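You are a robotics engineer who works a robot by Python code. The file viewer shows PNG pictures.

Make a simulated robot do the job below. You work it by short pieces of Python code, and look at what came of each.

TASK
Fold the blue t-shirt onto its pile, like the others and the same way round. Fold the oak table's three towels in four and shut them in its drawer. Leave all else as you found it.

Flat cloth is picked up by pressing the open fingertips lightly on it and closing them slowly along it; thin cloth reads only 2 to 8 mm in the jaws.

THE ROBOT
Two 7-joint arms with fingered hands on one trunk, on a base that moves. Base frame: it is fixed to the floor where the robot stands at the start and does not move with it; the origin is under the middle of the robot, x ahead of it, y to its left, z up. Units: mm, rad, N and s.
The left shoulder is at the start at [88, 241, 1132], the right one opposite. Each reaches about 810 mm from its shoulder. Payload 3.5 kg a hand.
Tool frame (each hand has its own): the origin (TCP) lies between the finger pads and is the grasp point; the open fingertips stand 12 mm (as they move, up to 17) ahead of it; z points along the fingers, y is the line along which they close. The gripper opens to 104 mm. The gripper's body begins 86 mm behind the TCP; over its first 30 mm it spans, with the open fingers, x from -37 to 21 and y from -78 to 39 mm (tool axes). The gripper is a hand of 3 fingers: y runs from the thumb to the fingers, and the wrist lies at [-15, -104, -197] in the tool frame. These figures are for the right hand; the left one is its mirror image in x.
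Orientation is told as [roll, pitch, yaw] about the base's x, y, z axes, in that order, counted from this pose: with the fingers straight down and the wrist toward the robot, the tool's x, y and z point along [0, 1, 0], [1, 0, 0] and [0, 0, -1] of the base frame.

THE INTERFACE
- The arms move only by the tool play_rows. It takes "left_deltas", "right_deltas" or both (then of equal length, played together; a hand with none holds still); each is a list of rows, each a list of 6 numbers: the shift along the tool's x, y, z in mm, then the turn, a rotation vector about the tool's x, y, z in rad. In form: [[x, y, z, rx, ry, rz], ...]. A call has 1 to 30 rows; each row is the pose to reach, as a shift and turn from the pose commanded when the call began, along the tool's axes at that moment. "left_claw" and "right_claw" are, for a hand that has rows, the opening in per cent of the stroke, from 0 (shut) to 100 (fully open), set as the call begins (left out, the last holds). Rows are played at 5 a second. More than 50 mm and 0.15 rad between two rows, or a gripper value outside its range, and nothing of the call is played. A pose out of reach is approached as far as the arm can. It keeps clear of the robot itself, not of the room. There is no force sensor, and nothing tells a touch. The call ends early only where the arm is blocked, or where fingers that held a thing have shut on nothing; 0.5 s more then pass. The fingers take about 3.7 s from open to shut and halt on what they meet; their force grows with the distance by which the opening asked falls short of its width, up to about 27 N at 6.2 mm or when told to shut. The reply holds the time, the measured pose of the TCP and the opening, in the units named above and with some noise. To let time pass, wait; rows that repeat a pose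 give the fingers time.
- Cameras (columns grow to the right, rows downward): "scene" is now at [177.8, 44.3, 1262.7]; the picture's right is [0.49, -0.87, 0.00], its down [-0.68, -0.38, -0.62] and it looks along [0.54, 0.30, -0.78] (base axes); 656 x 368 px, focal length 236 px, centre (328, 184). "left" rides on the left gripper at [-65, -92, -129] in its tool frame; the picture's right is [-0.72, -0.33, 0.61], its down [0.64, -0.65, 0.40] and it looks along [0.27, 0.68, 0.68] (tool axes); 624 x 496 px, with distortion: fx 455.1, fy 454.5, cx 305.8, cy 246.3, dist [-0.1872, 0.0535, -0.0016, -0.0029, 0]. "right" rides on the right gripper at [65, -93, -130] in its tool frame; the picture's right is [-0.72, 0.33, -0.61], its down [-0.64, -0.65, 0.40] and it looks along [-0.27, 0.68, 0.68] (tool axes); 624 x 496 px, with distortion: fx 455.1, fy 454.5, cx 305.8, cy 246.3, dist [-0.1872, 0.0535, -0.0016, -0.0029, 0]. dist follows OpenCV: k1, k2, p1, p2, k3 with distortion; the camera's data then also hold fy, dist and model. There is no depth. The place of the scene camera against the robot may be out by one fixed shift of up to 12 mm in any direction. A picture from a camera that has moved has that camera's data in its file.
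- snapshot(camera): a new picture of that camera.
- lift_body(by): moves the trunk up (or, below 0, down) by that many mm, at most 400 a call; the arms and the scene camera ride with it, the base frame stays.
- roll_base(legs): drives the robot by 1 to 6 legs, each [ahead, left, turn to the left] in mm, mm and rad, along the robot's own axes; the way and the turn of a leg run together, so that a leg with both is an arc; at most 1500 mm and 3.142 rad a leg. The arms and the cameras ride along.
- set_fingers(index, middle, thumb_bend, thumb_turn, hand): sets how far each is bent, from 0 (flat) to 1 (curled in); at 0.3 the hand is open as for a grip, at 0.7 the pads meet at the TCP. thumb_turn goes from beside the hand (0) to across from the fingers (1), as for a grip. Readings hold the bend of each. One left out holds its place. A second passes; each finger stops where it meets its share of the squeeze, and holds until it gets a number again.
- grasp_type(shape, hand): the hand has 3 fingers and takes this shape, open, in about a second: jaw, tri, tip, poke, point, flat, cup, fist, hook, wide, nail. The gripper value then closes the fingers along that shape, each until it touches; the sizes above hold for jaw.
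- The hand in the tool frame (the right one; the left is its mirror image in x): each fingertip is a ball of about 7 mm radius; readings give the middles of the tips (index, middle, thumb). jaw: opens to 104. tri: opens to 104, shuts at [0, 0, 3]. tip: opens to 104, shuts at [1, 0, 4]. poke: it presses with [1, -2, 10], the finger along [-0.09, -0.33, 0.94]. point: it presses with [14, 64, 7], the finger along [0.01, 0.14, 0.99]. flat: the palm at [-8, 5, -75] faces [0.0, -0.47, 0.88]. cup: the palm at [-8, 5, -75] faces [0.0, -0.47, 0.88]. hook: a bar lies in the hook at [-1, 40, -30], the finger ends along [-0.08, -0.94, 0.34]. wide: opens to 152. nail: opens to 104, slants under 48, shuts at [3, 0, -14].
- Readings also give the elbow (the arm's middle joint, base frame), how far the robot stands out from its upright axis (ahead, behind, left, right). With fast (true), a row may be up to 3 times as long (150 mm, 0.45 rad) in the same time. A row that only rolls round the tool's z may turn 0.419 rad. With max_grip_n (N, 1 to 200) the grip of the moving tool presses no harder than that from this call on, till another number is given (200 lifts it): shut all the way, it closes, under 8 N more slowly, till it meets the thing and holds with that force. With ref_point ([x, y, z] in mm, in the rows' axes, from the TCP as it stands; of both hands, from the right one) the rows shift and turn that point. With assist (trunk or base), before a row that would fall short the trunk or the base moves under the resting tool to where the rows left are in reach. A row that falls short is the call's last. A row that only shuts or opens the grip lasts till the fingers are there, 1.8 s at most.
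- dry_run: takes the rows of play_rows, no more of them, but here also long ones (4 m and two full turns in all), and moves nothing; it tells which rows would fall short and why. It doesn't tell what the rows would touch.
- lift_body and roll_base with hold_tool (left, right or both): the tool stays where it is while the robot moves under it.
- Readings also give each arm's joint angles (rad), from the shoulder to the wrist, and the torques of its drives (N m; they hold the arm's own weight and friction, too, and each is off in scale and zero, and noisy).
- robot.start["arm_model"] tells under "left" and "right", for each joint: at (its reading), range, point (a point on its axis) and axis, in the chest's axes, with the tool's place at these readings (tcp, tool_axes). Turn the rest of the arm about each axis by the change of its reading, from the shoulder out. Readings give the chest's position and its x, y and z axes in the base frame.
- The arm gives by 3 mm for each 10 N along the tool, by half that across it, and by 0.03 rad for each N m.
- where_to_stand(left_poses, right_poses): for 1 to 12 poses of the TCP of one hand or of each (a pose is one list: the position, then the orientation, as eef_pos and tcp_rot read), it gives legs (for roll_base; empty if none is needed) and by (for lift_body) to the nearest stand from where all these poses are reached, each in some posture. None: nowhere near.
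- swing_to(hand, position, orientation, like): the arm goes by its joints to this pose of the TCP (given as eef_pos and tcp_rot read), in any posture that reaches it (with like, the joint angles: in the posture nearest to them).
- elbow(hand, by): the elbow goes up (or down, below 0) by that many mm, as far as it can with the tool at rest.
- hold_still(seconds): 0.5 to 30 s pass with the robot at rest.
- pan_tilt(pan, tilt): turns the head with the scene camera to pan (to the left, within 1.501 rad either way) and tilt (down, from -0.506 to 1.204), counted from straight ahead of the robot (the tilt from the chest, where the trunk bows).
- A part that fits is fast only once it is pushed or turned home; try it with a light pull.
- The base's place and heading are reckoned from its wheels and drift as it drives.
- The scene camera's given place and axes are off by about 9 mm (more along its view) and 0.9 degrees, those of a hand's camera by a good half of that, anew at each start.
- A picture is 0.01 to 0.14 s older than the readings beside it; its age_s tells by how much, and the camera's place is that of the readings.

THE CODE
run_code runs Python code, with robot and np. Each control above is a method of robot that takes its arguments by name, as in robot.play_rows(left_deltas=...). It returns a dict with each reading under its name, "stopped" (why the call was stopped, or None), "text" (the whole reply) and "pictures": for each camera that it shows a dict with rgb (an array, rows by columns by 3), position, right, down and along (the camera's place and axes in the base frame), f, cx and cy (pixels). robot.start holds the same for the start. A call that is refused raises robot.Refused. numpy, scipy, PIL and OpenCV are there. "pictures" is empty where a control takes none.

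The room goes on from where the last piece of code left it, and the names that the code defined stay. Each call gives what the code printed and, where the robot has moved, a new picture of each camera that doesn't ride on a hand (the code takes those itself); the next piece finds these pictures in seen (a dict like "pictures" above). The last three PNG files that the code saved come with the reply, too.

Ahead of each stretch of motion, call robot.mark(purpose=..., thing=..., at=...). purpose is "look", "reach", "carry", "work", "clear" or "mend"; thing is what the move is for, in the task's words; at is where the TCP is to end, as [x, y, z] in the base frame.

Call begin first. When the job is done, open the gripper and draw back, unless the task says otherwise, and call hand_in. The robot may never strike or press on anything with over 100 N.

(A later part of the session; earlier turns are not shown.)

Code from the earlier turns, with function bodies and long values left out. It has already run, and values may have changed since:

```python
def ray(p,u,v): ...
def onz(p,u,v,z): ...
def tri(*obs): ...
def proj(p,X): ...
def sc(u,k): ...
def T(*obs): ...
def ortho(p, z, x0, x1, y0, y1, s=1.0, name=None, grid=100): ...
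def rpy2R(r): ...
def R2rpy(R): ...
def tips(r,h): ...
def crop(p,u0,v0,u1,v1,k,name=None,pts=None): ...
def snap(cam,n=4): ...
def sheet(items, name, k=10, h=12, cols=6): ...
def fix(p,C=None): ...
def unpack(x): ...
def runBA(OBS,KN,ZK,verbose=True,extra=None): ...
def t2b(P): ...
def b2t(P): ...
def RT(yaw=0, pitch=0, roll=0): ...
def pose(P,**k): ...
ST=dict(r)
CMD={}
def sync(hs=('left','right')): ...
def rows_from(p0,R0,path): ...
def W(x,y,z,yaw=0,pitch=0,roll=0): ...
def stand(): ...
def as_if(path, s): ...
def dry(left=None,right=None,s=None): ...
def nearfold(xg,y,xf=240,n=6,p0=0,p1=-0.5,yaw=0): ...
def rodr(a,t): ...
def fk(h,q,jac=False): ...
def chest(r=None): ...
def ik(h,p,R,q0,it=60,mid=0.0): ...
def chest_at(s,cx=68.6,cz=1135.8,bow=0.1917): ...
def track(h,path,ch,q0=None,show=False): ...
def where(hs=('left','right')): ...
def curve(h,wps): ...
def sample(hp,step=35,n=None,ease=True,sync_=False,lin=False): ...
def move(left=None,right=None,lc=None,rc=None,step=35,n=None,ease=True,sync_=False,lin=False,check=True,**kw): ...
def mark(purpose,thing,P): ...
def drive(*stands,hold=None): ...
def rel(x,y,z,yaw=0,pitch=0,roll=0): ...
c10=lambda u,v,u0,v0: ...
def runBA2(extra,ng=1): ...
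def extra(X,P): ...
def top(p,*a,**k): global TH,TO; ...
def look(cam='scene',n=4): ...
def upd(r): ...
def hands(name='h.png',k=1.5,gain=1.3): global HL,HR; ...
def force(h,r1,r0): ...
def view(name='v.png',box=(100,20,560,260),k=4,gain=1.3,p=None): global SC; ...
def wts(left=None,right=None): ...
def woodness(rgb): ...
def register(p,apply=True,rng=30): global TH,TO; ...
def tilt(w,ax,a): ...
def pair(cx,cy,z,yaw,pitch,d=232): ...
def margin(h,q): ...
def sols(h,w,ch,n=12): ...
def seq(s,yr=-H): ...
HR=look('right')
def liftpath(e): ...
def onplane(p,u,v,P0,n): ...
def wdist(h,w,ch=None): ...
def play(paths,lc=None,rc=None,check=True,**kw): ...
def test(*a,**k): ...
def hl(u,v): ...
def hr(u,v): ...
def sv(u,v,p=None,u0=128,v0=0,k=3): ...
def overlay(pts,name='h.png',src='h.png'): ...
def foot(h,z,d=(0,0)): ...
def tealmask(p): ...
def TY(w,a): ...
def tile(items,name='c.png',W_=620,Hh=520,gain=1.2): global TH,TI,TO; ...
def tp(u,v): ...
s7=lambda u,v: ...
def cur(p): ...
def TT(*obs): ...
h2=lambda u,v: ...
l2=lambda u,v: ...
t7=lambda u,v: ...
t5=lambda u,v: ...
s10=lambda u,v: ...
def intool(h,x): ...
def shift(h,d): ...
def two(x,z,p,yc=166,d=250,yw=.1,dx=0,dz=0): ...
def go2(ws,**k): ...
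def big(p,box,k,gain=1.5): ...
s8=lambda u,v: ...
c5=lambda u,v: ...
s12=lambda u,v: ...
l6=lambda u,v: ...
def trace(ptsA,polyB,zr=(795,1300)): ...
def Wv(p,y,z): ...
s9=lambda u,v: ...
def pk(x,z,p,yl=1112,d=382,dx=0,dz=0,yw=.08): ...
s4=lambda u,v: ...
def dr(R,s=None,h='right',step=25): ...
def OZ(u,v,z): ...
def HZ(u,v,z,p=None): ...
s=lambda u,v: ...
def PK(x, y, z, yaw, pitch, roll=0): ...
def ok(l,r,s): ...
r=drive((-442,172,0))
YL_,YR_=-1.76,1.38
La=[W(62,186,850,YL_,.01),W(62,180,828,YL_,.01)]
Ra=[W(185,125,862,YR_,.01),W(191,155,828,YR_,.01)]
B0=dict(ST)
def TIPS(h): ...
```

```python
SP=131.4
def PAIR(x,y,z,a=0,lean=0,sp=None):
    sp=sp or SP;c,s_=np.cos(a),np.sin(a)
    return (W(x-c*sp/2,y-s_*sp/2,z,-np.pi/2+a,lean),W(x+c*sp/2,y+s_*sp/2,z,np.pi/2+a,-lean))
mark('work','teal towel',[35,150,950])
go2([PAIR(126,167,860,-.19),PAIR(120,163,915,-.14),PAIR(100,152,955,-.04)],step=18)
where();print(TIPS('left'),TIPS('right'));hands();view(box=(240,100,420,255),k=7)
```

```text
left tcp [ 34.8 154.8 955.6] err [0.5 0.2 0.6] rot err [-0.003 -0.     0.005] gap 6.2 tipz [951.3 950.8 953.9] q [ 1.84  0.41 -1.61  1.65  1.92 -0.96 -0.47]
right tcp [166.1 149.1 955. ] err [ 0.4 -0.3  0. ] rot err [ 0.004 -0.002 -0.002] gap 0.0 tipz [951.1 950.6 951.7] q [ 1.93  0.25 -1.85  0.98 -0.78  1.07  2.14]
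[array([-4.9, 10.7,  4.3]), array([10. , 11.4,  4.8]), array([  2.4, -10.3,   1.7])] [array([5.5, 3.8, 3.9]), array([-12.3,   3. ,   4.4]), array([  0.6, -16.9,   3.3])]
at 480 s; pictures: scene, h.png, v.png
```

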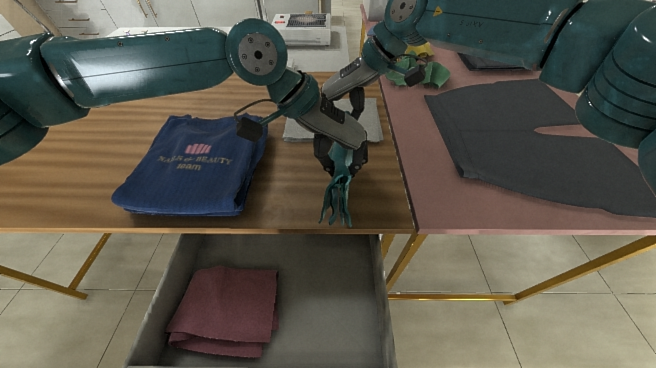

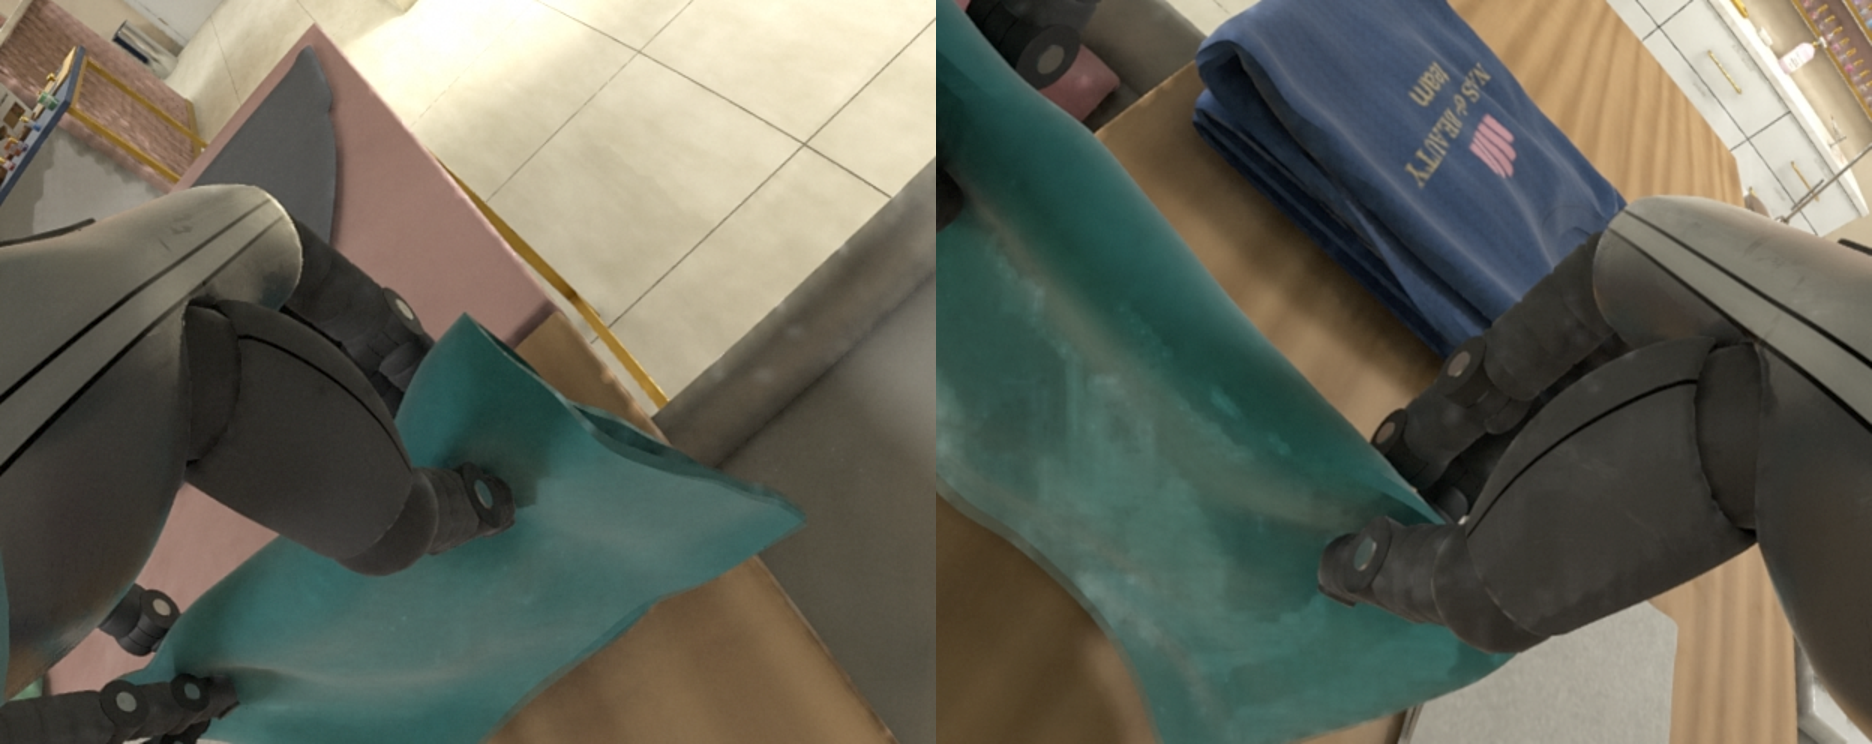

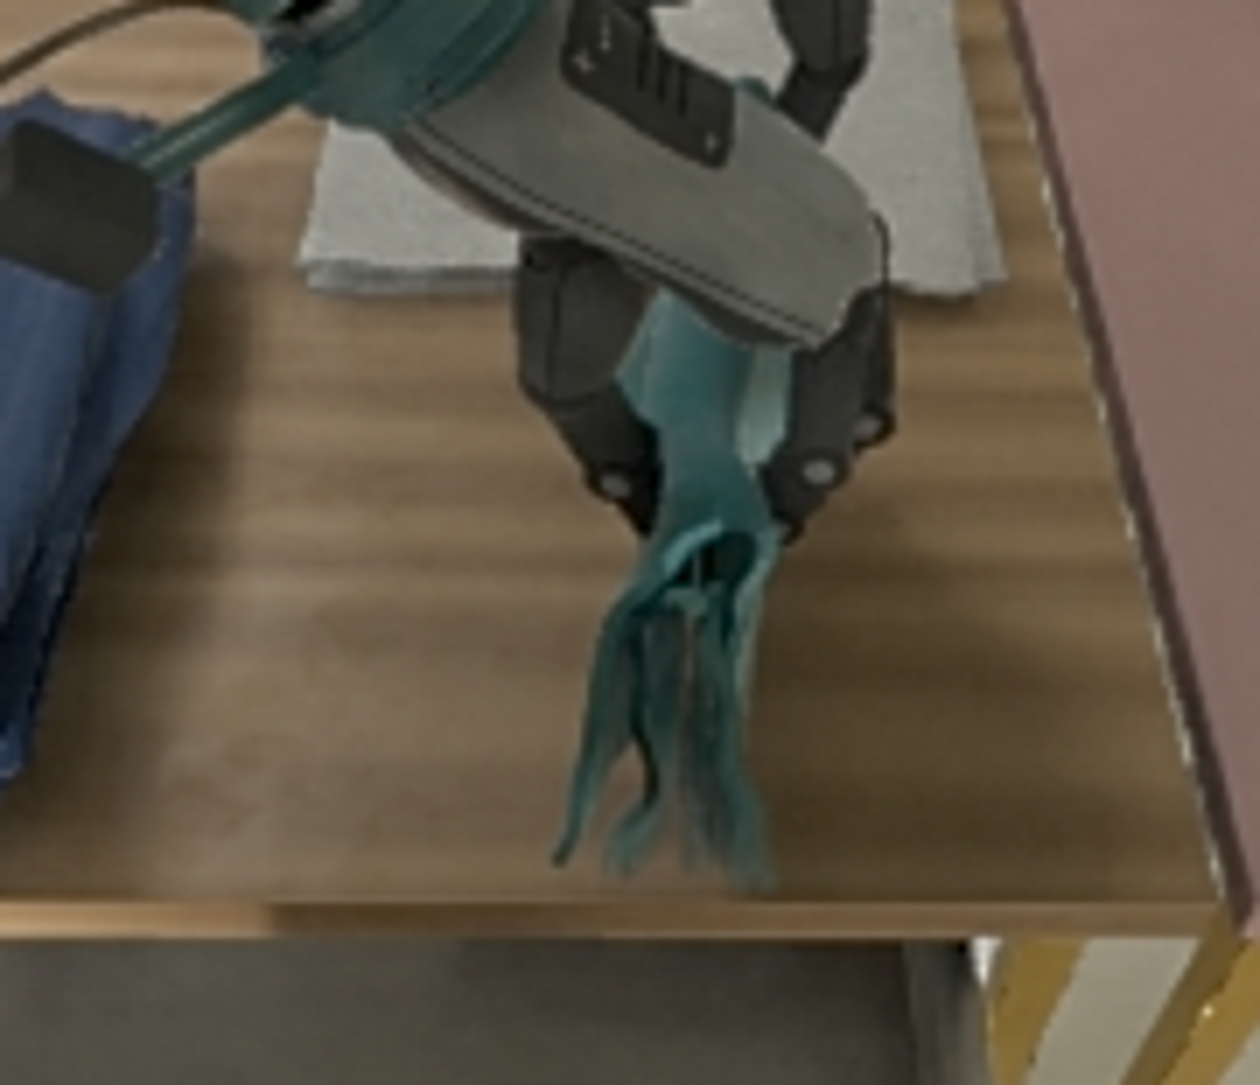

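```python
view(box=(240,100,420,255),k=7);hands()
s=lambda u,v:sv(u,v,None,240,100,7)
print('outer left corner',TT(s(558,863),hl(804,519)))
print('ridge near',TT(s(715,528),hl(467,314)))
for z in (830,840,850): print(z,[b2t(onz(cur(SC),*s(u,v)[1:],z)).round() for u,v in((625,872),(765,885))])
for y in (120,135,150): print(y,[b2t(onplane(cur(HR),sc(u-936,1.5),sc(v,1.5),t2b([0,y,0]),t2b([0,1,0])-t2b([0,0,0]))).round() for u,v in((1510,657),(1405,712),(1160,740),(940,490))])
```

```text
outer left corner (array([-20.4, 192.3, 873. ]), [0.9, 0.9])
ridge near (array([  1.8, 151.3, 990. ]), [2.1, 2.1])
830 [array([  2., 174., 830.]), array([ -3., 132., 830.])]
840 [array([ -4., 174., 840.]), array([ -8., 133., 840.])]
850 [array([-10., 174., 850.]), array([-14., 133., 850.])]
120 [array([193., 120., 978.]), array([212., 120., 923.]), array([234., 120., 695.]), array([ 86., 120., 877.])]
135 [array([218., 135., 952.]), array([243., 135., 882.]), array([270., 135., 590.]), array([ 81., 135., 823.])]
150 [array([243., 150., 926.]), array([273., 150., 840.]), array([306., 150., 486.]), array([ 76., 150., 769.])]
at 481 s; pictures: v.png, h.png
```

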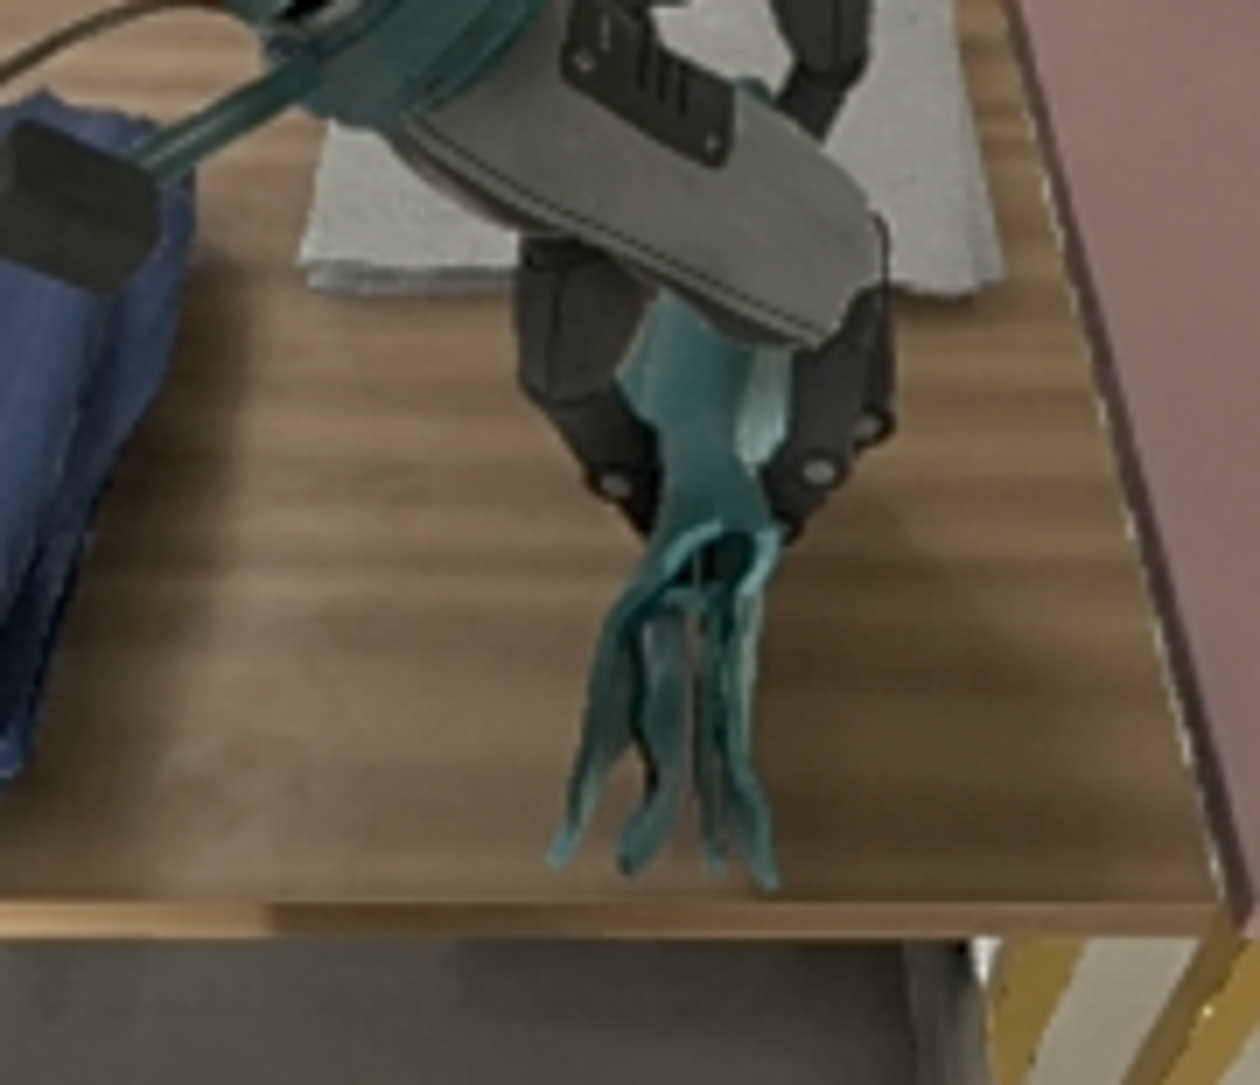

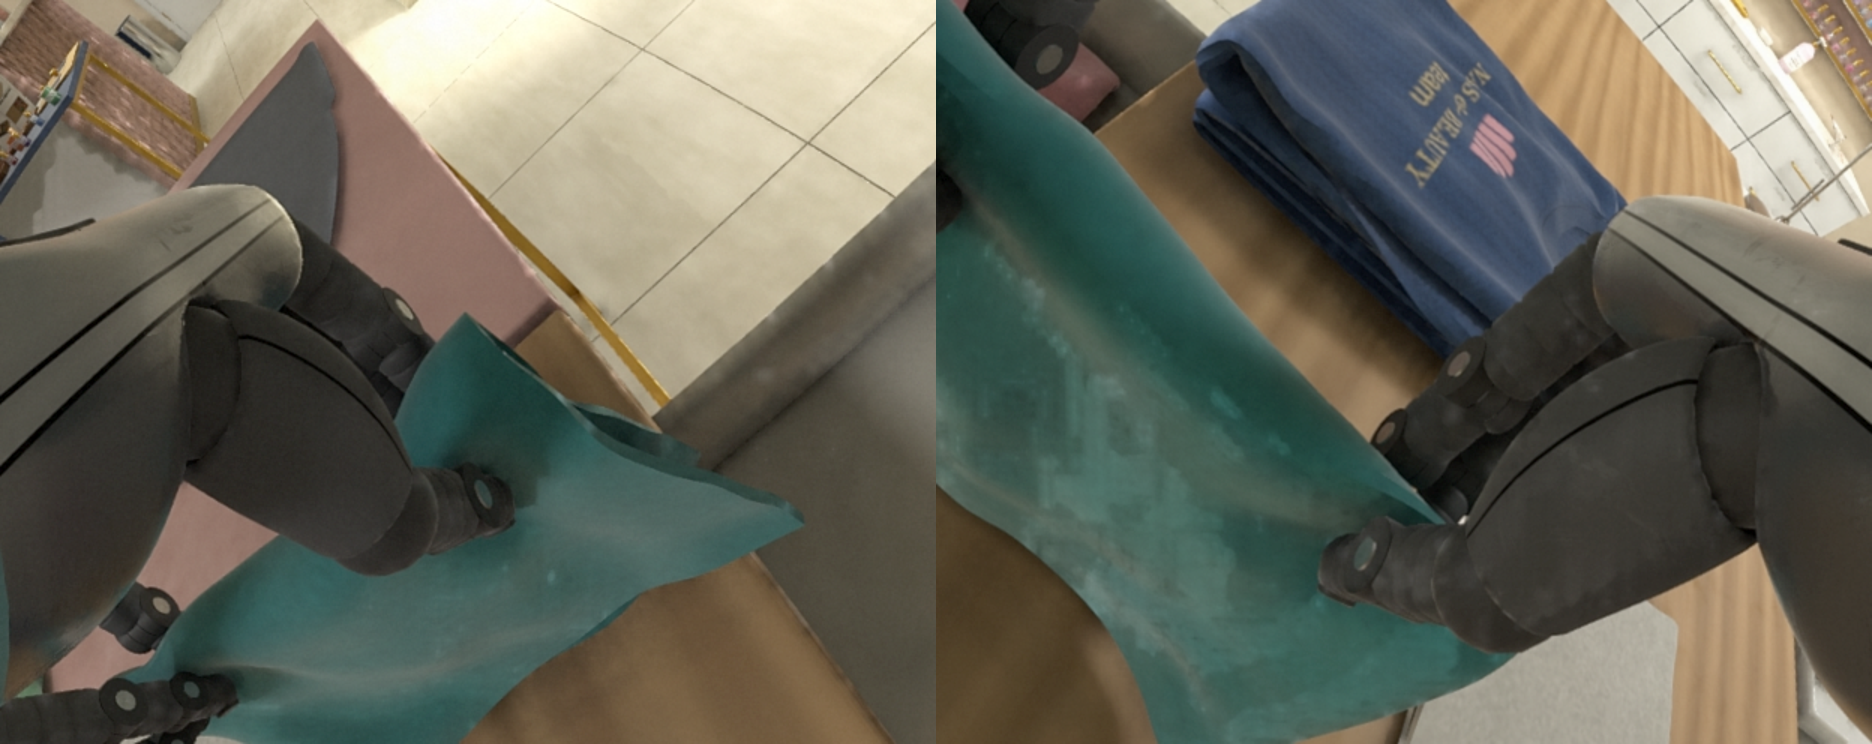

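```python
XC=-110
K=[PAIR(-85,240,945,0,-.08),PAIR(XC,305,890,0,-.22),PAIR(XC,322,825,0,-.3),PAIR(XC,292,793,0,-.3),PAIR(XC,250,772,0,-.28),PAIR(XC,205,746,0,-.2),PAIR(XC+2,165,719,0,-.1),PAIR(XC+4,136,699,0,0)]
for S in ((-580,200,0),(-560,215,0)):
    print(S,[ok(l,r,S)[:70] for l,r in K])
for l,r in K[-3:]:
    print('Lcam',b2t(l[0]+l[1]@np.array([-65,-92,-129.])).round(),'Rthumb-side',[b2t(r[0]+r[1]@np.array(v)).round() for v in([0,-78,-86.],[0,-55,-55.],[65,-93,-130.])])
```

```text
(-580, 200, 0) ['ok', 'ok', 'ok', 'ok', 'ok', 'ok', 'ok', 'ok']
(-560, 215, 0) ['ok', 'ok', 'ok', 'ok', 'ok', 'ok', 'ok', 'ok']
Lcam [-241.  270.  891.] Rthumb-side [array([-44., 111., 815.]), array([-44., 140., 789.]), array([-109.,   88.,  855.])]
Lcam [-239.  244.  857.] Rthumb-side [array([-42.,  79., 797.]), array([-42., 105., 768.]), array([-107.,   59.,  839.])]
Lcam [-237.  228.  828.] Rthumb-side [array([-40.,  58., 785.]), array([-40.,  81., 754.]), array([-105.,   43.,  829.])]
at 481 s; pictures: scene
```

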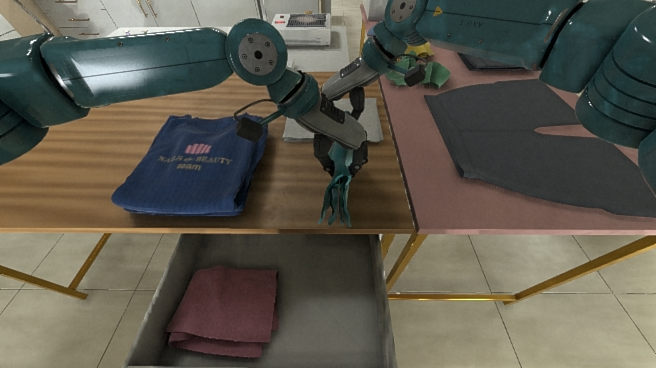

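```python
mark('carry','teal towel',[-176,136,699])
r=drive((-566,215,0));print(r['stopped'])
view(box=(200,100,480,330),k=5);register(SC);sync();print(stand());where()
K=[PAIR(-88,245,940,0,-.08),PAIR(XC,305,890,0,-.22),PAIR(XC,320,828,0,-.3),PAIR(XC,292,793,0,-.3),PAIR(XC,250,772,0,-.28),PAIR(XC,205,746,0,-.2),PAIR(XC,165,719,0,-.1),PAIR(XC,136,699,0,0)]
go2(K[:3],step=22)
where();view(box=(200,130,440,310),k=6);hands()
```

```text
stand [-568.352  214.222   -0.005]
None
reg [-2.1387 -1.8347 -0.0023] {'far': (15, -0.7), 'near': (47, -0.2), 'right': (22, 0.2)}
[-566.2326  214.0933   -0.0026]
left tcp [-94.  193.2 955.6] err [0. 0. 0.] rot err [0. 0. 0.] gap 6.2 tipz [951.3 950.9 953.9] q [ 1.84  0.41 -1.61  1.66  1.91 -0.96 -0.45]
right tcp [ 37.3 187.7 955.4] err [0. 0. 0.] rot err [0. 0. 0.] gap 0.0 tipz [951.5 951.  952. ] q [ 1.93  0.25 -1.85  0.98 -0.78  1.07  2.14]
left tcp [-175.9  320.   827.9] err [-0.2 -0.  -0.1] rot err [ 0.    -0.004  0.002] gap 5.1 tipz [821.  821.  828.3] q [ 1.79  0.66 -1.9   2.08  1.5  -0.94 -0.17]
right tcp [-44.4 320.3 827.4] err [-0.1  0.3 -0.6] rot err [-0.002  0.002 -0.002] gap 0.0 tipz [823.9 824.  819.3] q [ 1.57  0.19 -1.78  1.21 -0.82  0.57  2.05]
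at 487 s; pictures: scene, v.png, h.png
```

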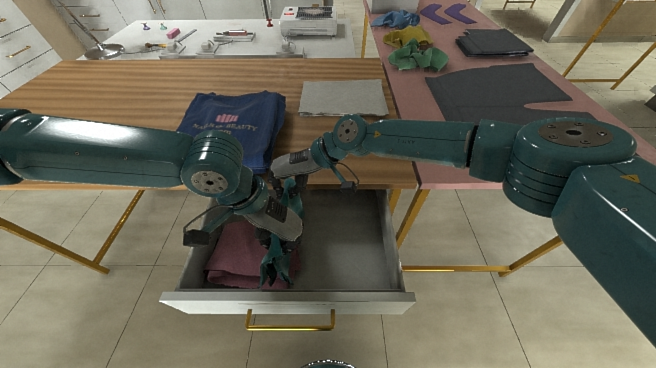

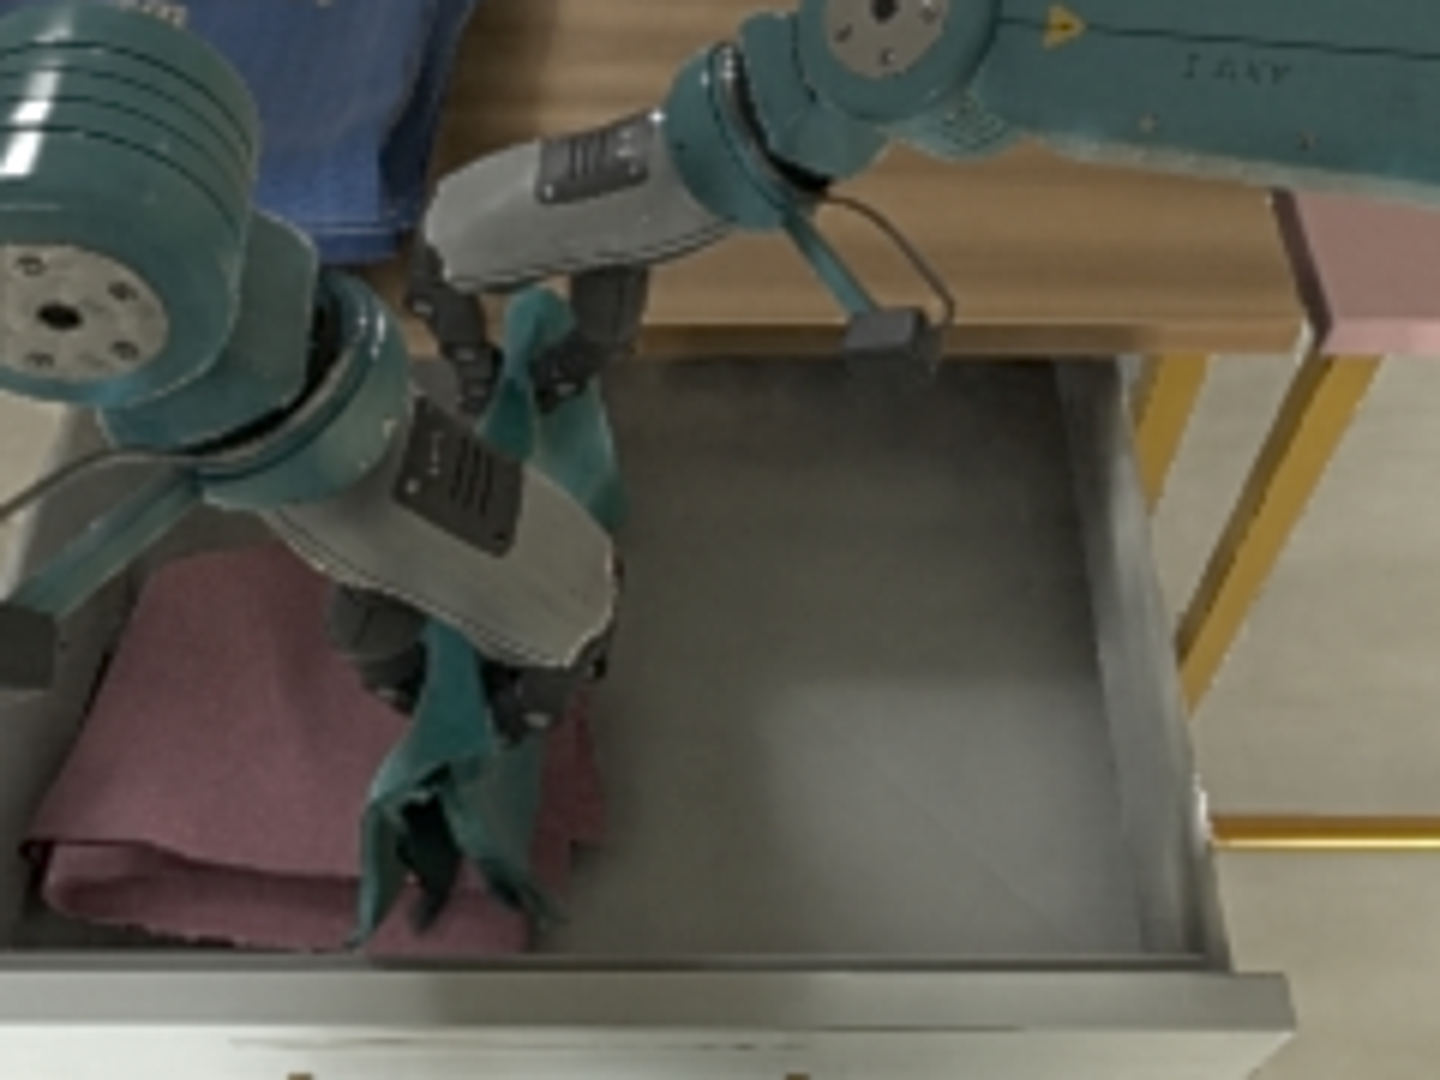

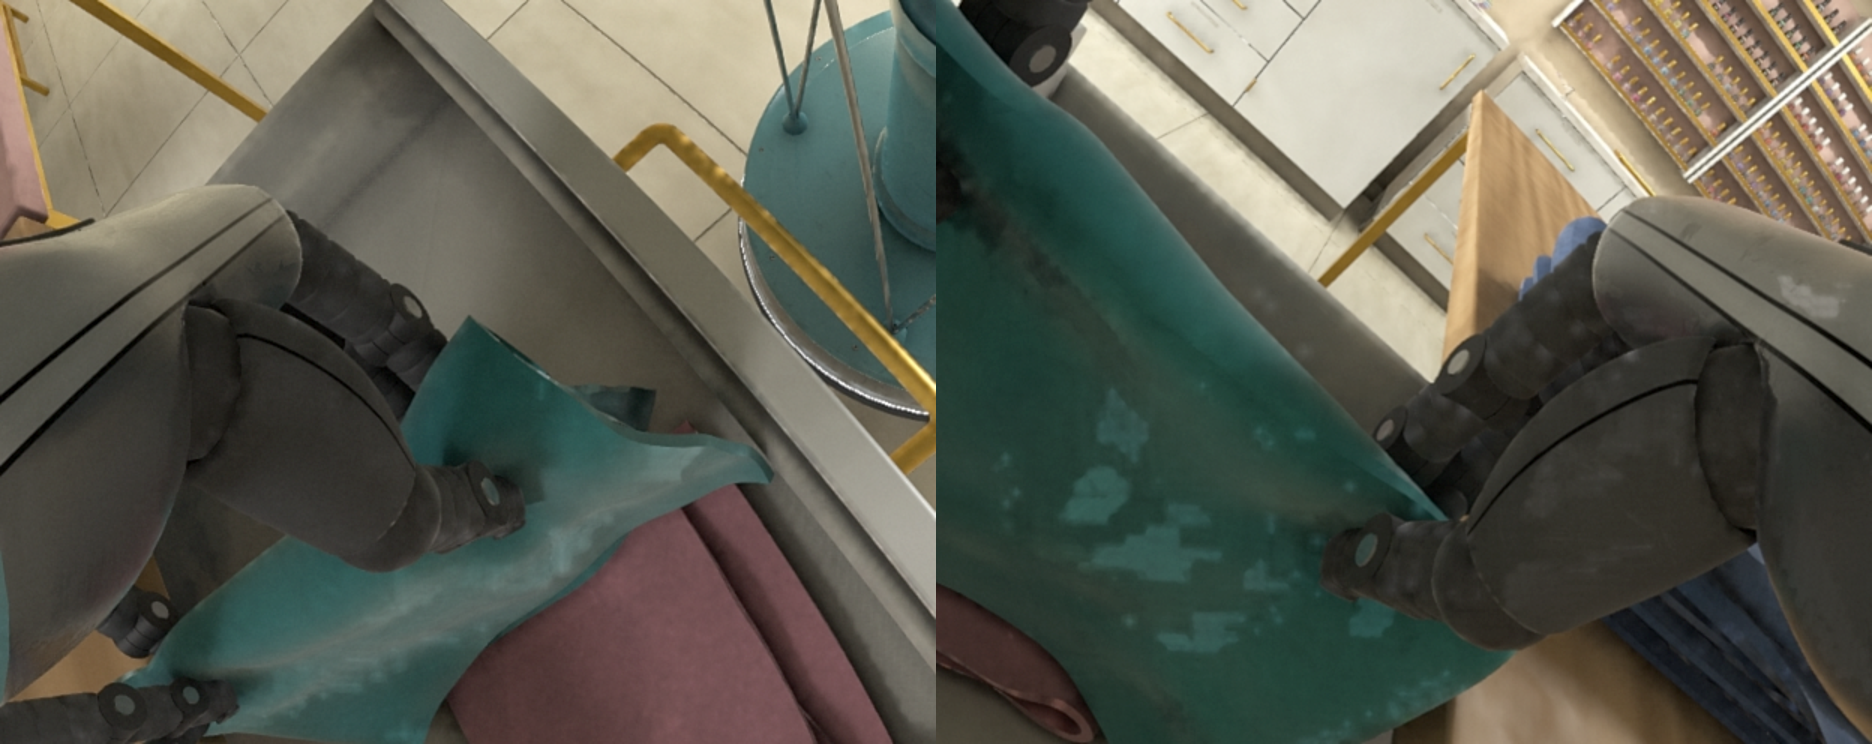

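```python
K2=[PAIR(XC,308,803,0,-.3),PAIR(XC,280,782,0,-.3),PAIR(XC,240,763,0,-.28),PAIR(XC,200,745,0,-.22)]
go2(K2,step=20)
where();view(box=(240,160,440,310),k=7);hands()
```

```text
left tcp [-175.7  200.2  744.7] err [-0.   0.2 -0.3] rot err [ 0.    -0.003  0.004] gap 4.7 tipz [739.2 737.9 744. ] q [ 1.57  0.29 -1.93  1.76  1.31 -0.78 -0.02]
right tcp [-44.6 199.8 745.3] err [-0.3 -0.2  0.3] rot err [-0.002 -0.003  0.004] gap 0.0 tipz [741.3 741.6 738.3] q [ 1.43  0.43 -1.77  1.24 -0.84  0.64  1.83]
at 490 s; pictures: scene, v.png, h.png
```

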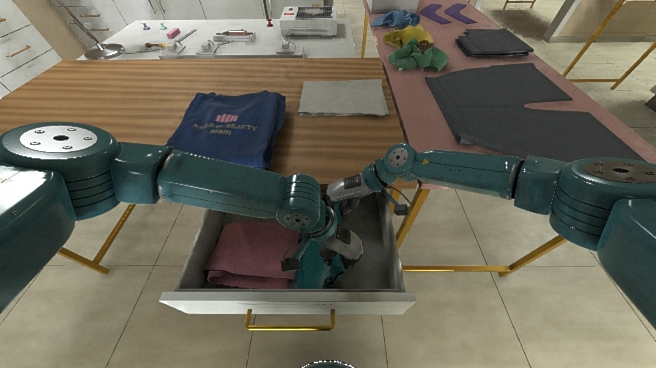

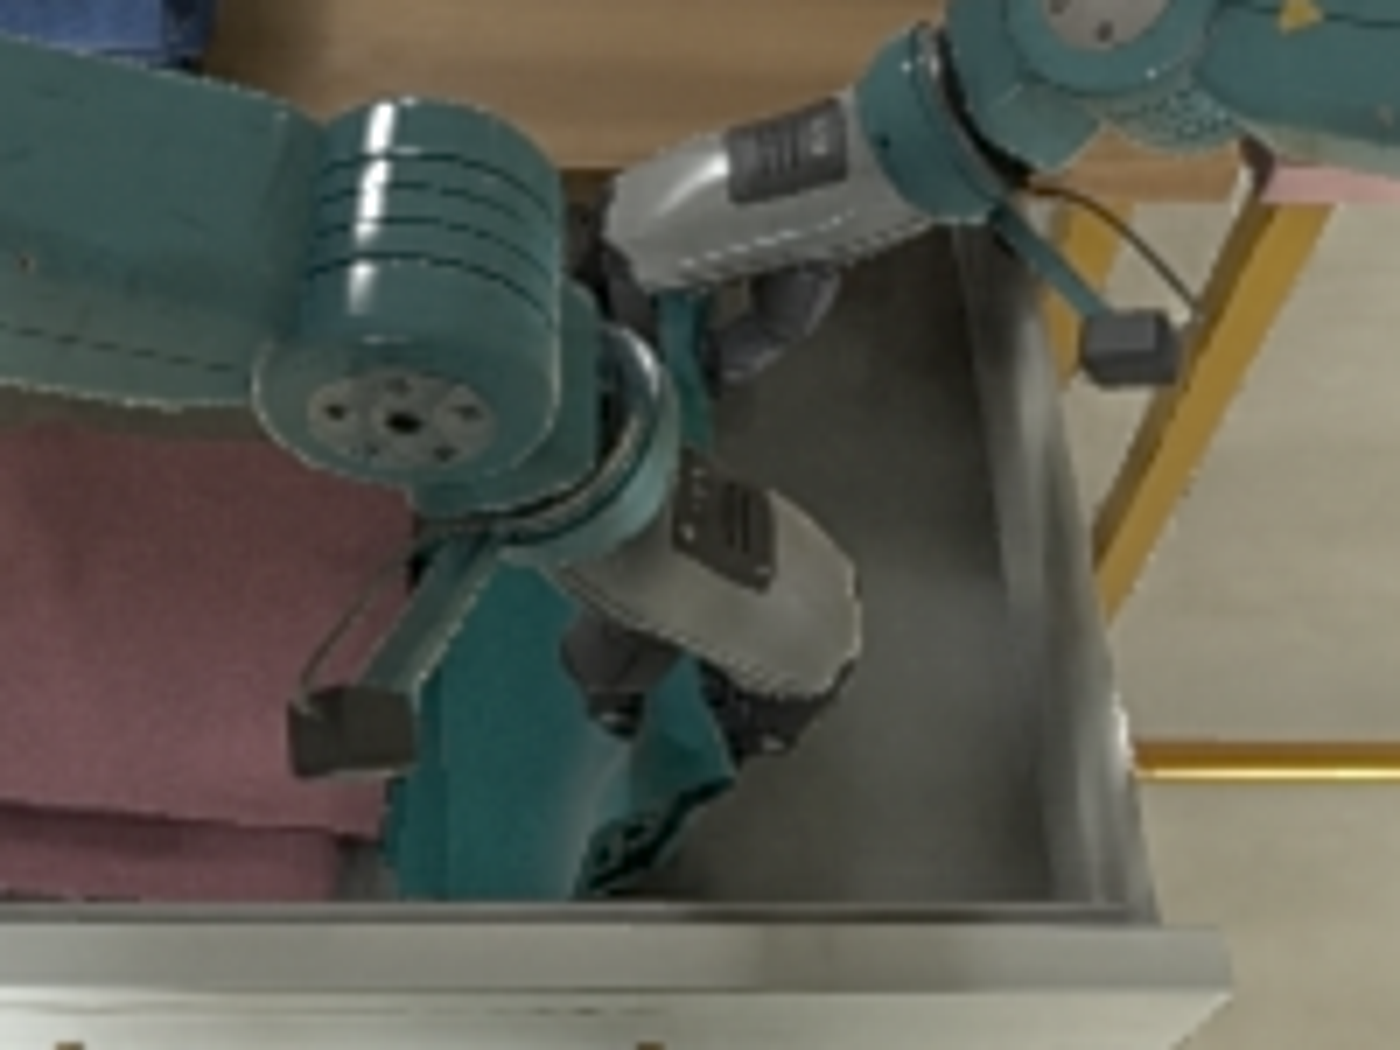

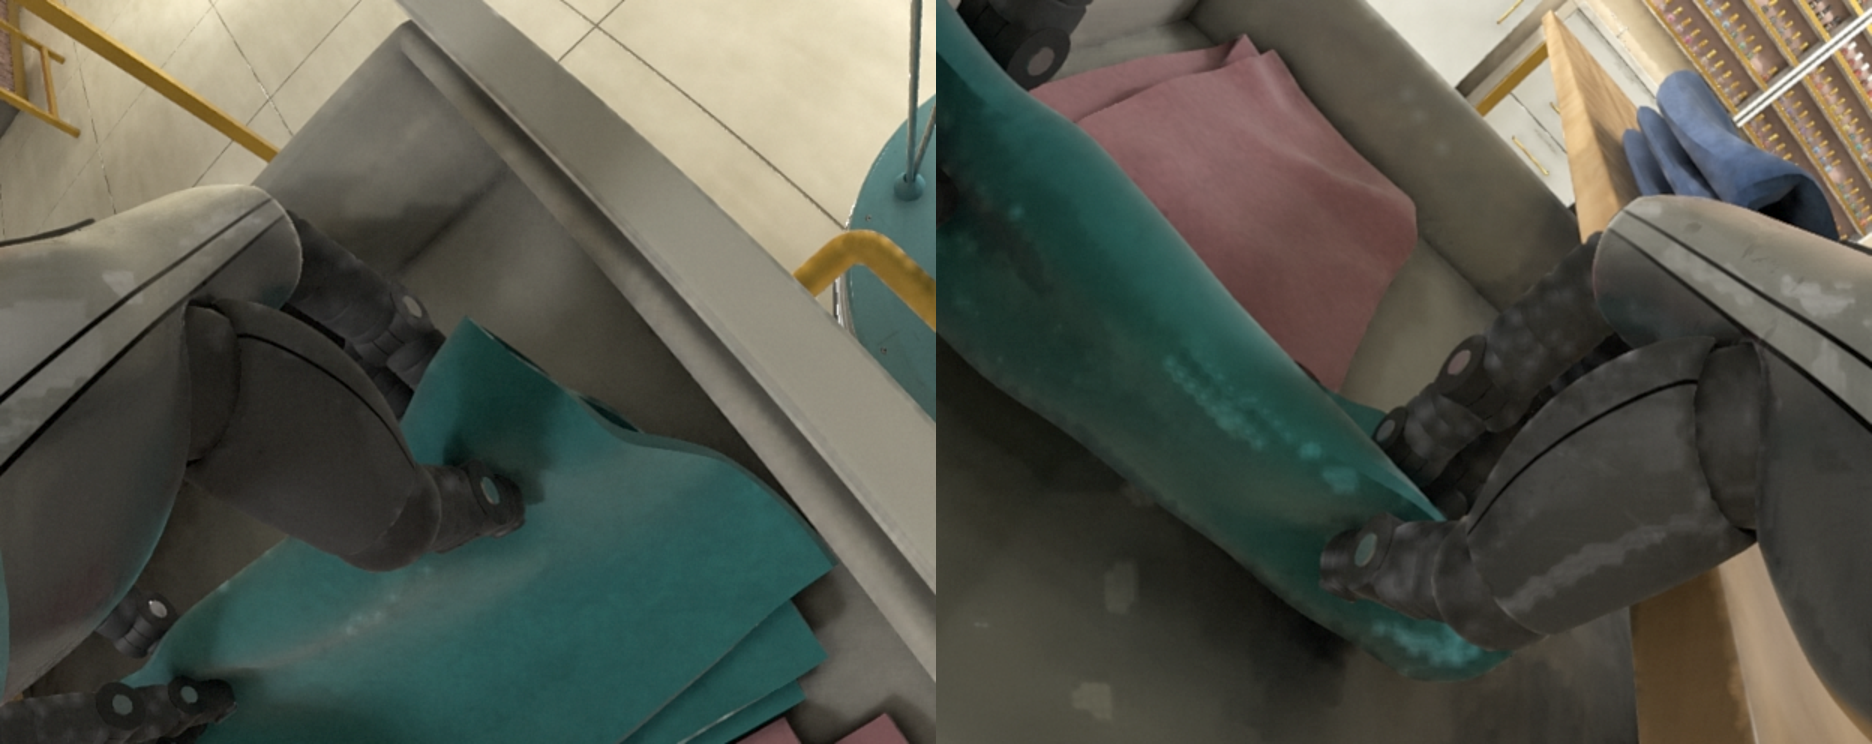

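```python
go2([PAIR(XC,168,722,0,-.13),PAIR(XC,140,699,0,-.05)],step=18)
where();hands('h0.png')
mark('clear','teal towel',[-176,150,830])
l,r=PAIR(XC,139,705,0,-.04)
move(left=[l],right=[r],lc=24,rc=24,n=4)
go2([PAIR(XC,136,750,0,-.03),PAIR(XC,150,850,0,0)],step=28)
where();view(box=(240,160,440,310),k=7);hands()
```

```text
left tcp [-176.   140.1  699. ] err [-0.3  0.1 -0. ] rot err [0.001 0.    0.002] gap 4.7 tipz [694.3 693.9 696.2] q [ 1.4   0.19 -1.91  1.56  1.24 -0.6  -0.1 ]
right tcp [-44.7 140.2 699.6] err [-0.4  0.2  0.6] rot err [-0.002 -0.003  0.   ] gap 0.0 tipz [695.7 696.1 694.2] q [ 1.44  0.45 -1.88  1.19 -0.91  0.66  1.85]
left tcp [-176.1  150.5  850. ] err [-0.4  0.5  0. ] rot err [ 0.004 -0.002  0.002] gap 25.0 tipz [846.1 846.4 847.4] q [ 1.67  0.33 -1.75  1.89  1.42 -0.76  0.01]
right tcp [-44.4 150.4 849.9] err [-0.1  0.4 -0.1] rot err [-0.005 -0.002  0.002] gap 25.0 tipz [845.8 846.5 847.1] q [ 1.82  0.53 -1.95  1.51 -0.96  0.75  2.22]
at 495 s; pictures: scene, h0.png, v.png, h.png
```

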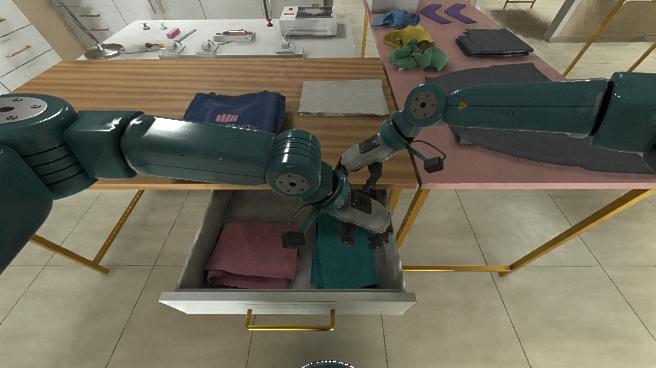

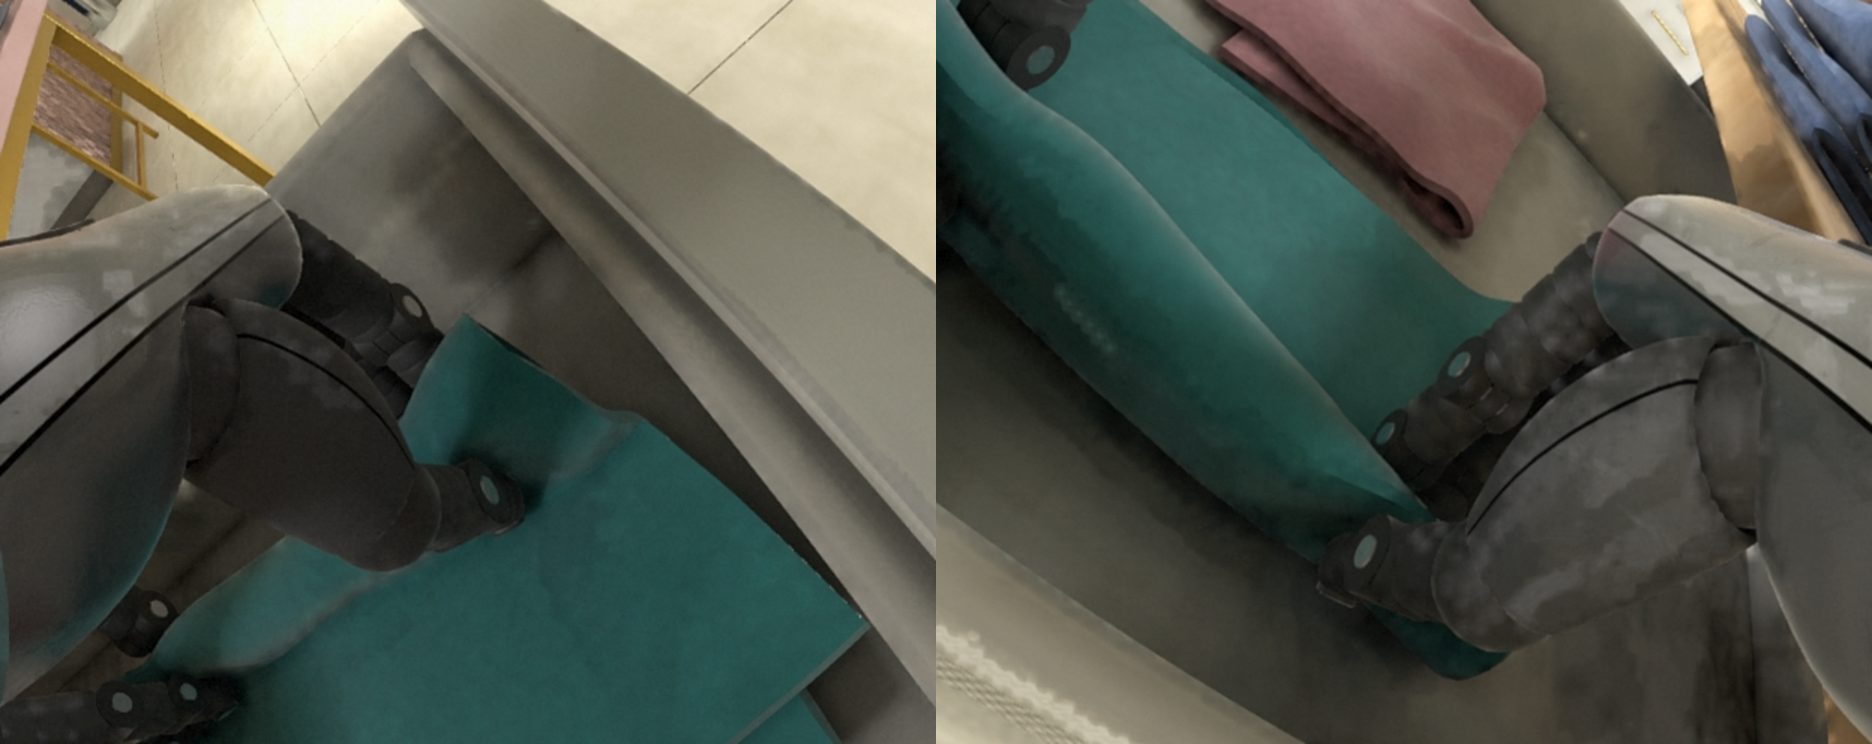

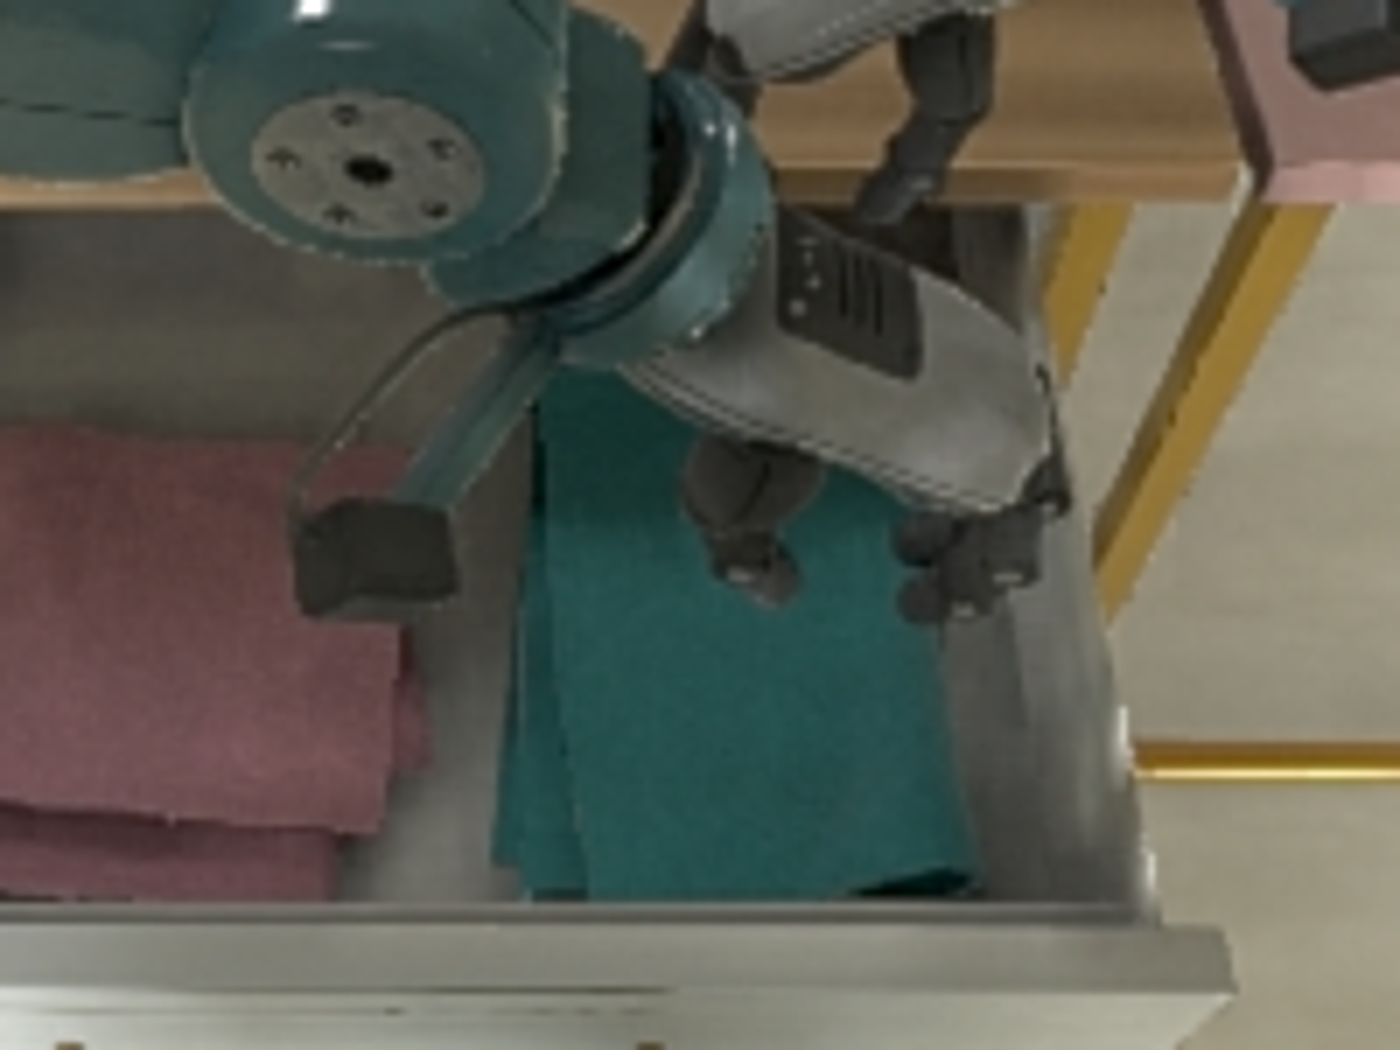

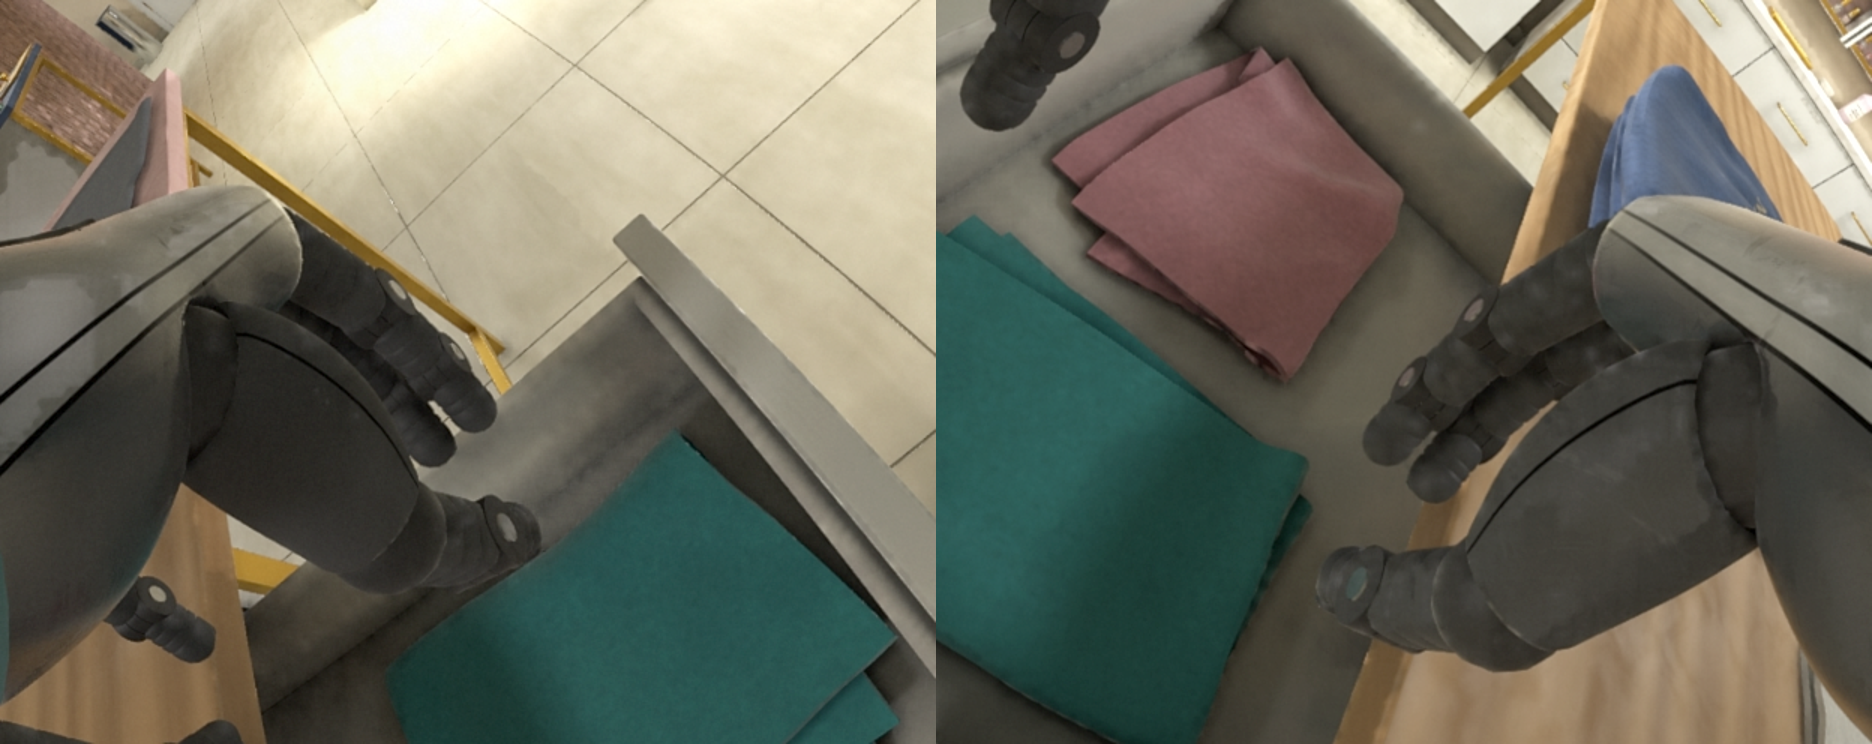

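```python
print('teal top',HZ(897,636,682),'2nd',HZ(900,721,678),HZ(975,216,678),'3rd',HZ(1012,234,674),'fold near',HZ(678,431,690),'fold far',HZ(388,670,690),'far ends',HZ(1308,462,684),HZ(1312,508,676))
top(SC,808,260,560,-30,350,3,'c.png',gain=1.4)
top(HR,682,-240,40,60,530,2.5,'b.png',gain=1.8)
S1=(-442,175,0)
for yaw,p in((.3,.5),(.5,.5),(0.2,.6),(.4,.35)):
    print(yaw,p,ok(W(330,245,818,-yaw,p),W(330,85,818,yaw,p),S1),ok(W(60,245,818,-yaw-.5,p*.5),W(60,85,818,yaw+.5,p*.5),S1))
```

```text
teal top [-232.  221.  682.] 2nd [-214.  247.  678.] [-213.  253.  678.] 3rd [-196.  261.  674.] fold near [-210.   92.  690.] fold far [ -3. 103. 690.] far ends [ -8. 261. 684.] [  8. 245. 676.]
0.3 0.5 ok ok
0.5 0.5 ok ok
0.2 0.6 ok ok
0.4 0.35 ok ok
at 495 s; pictures: scene, c.png, b.png
```

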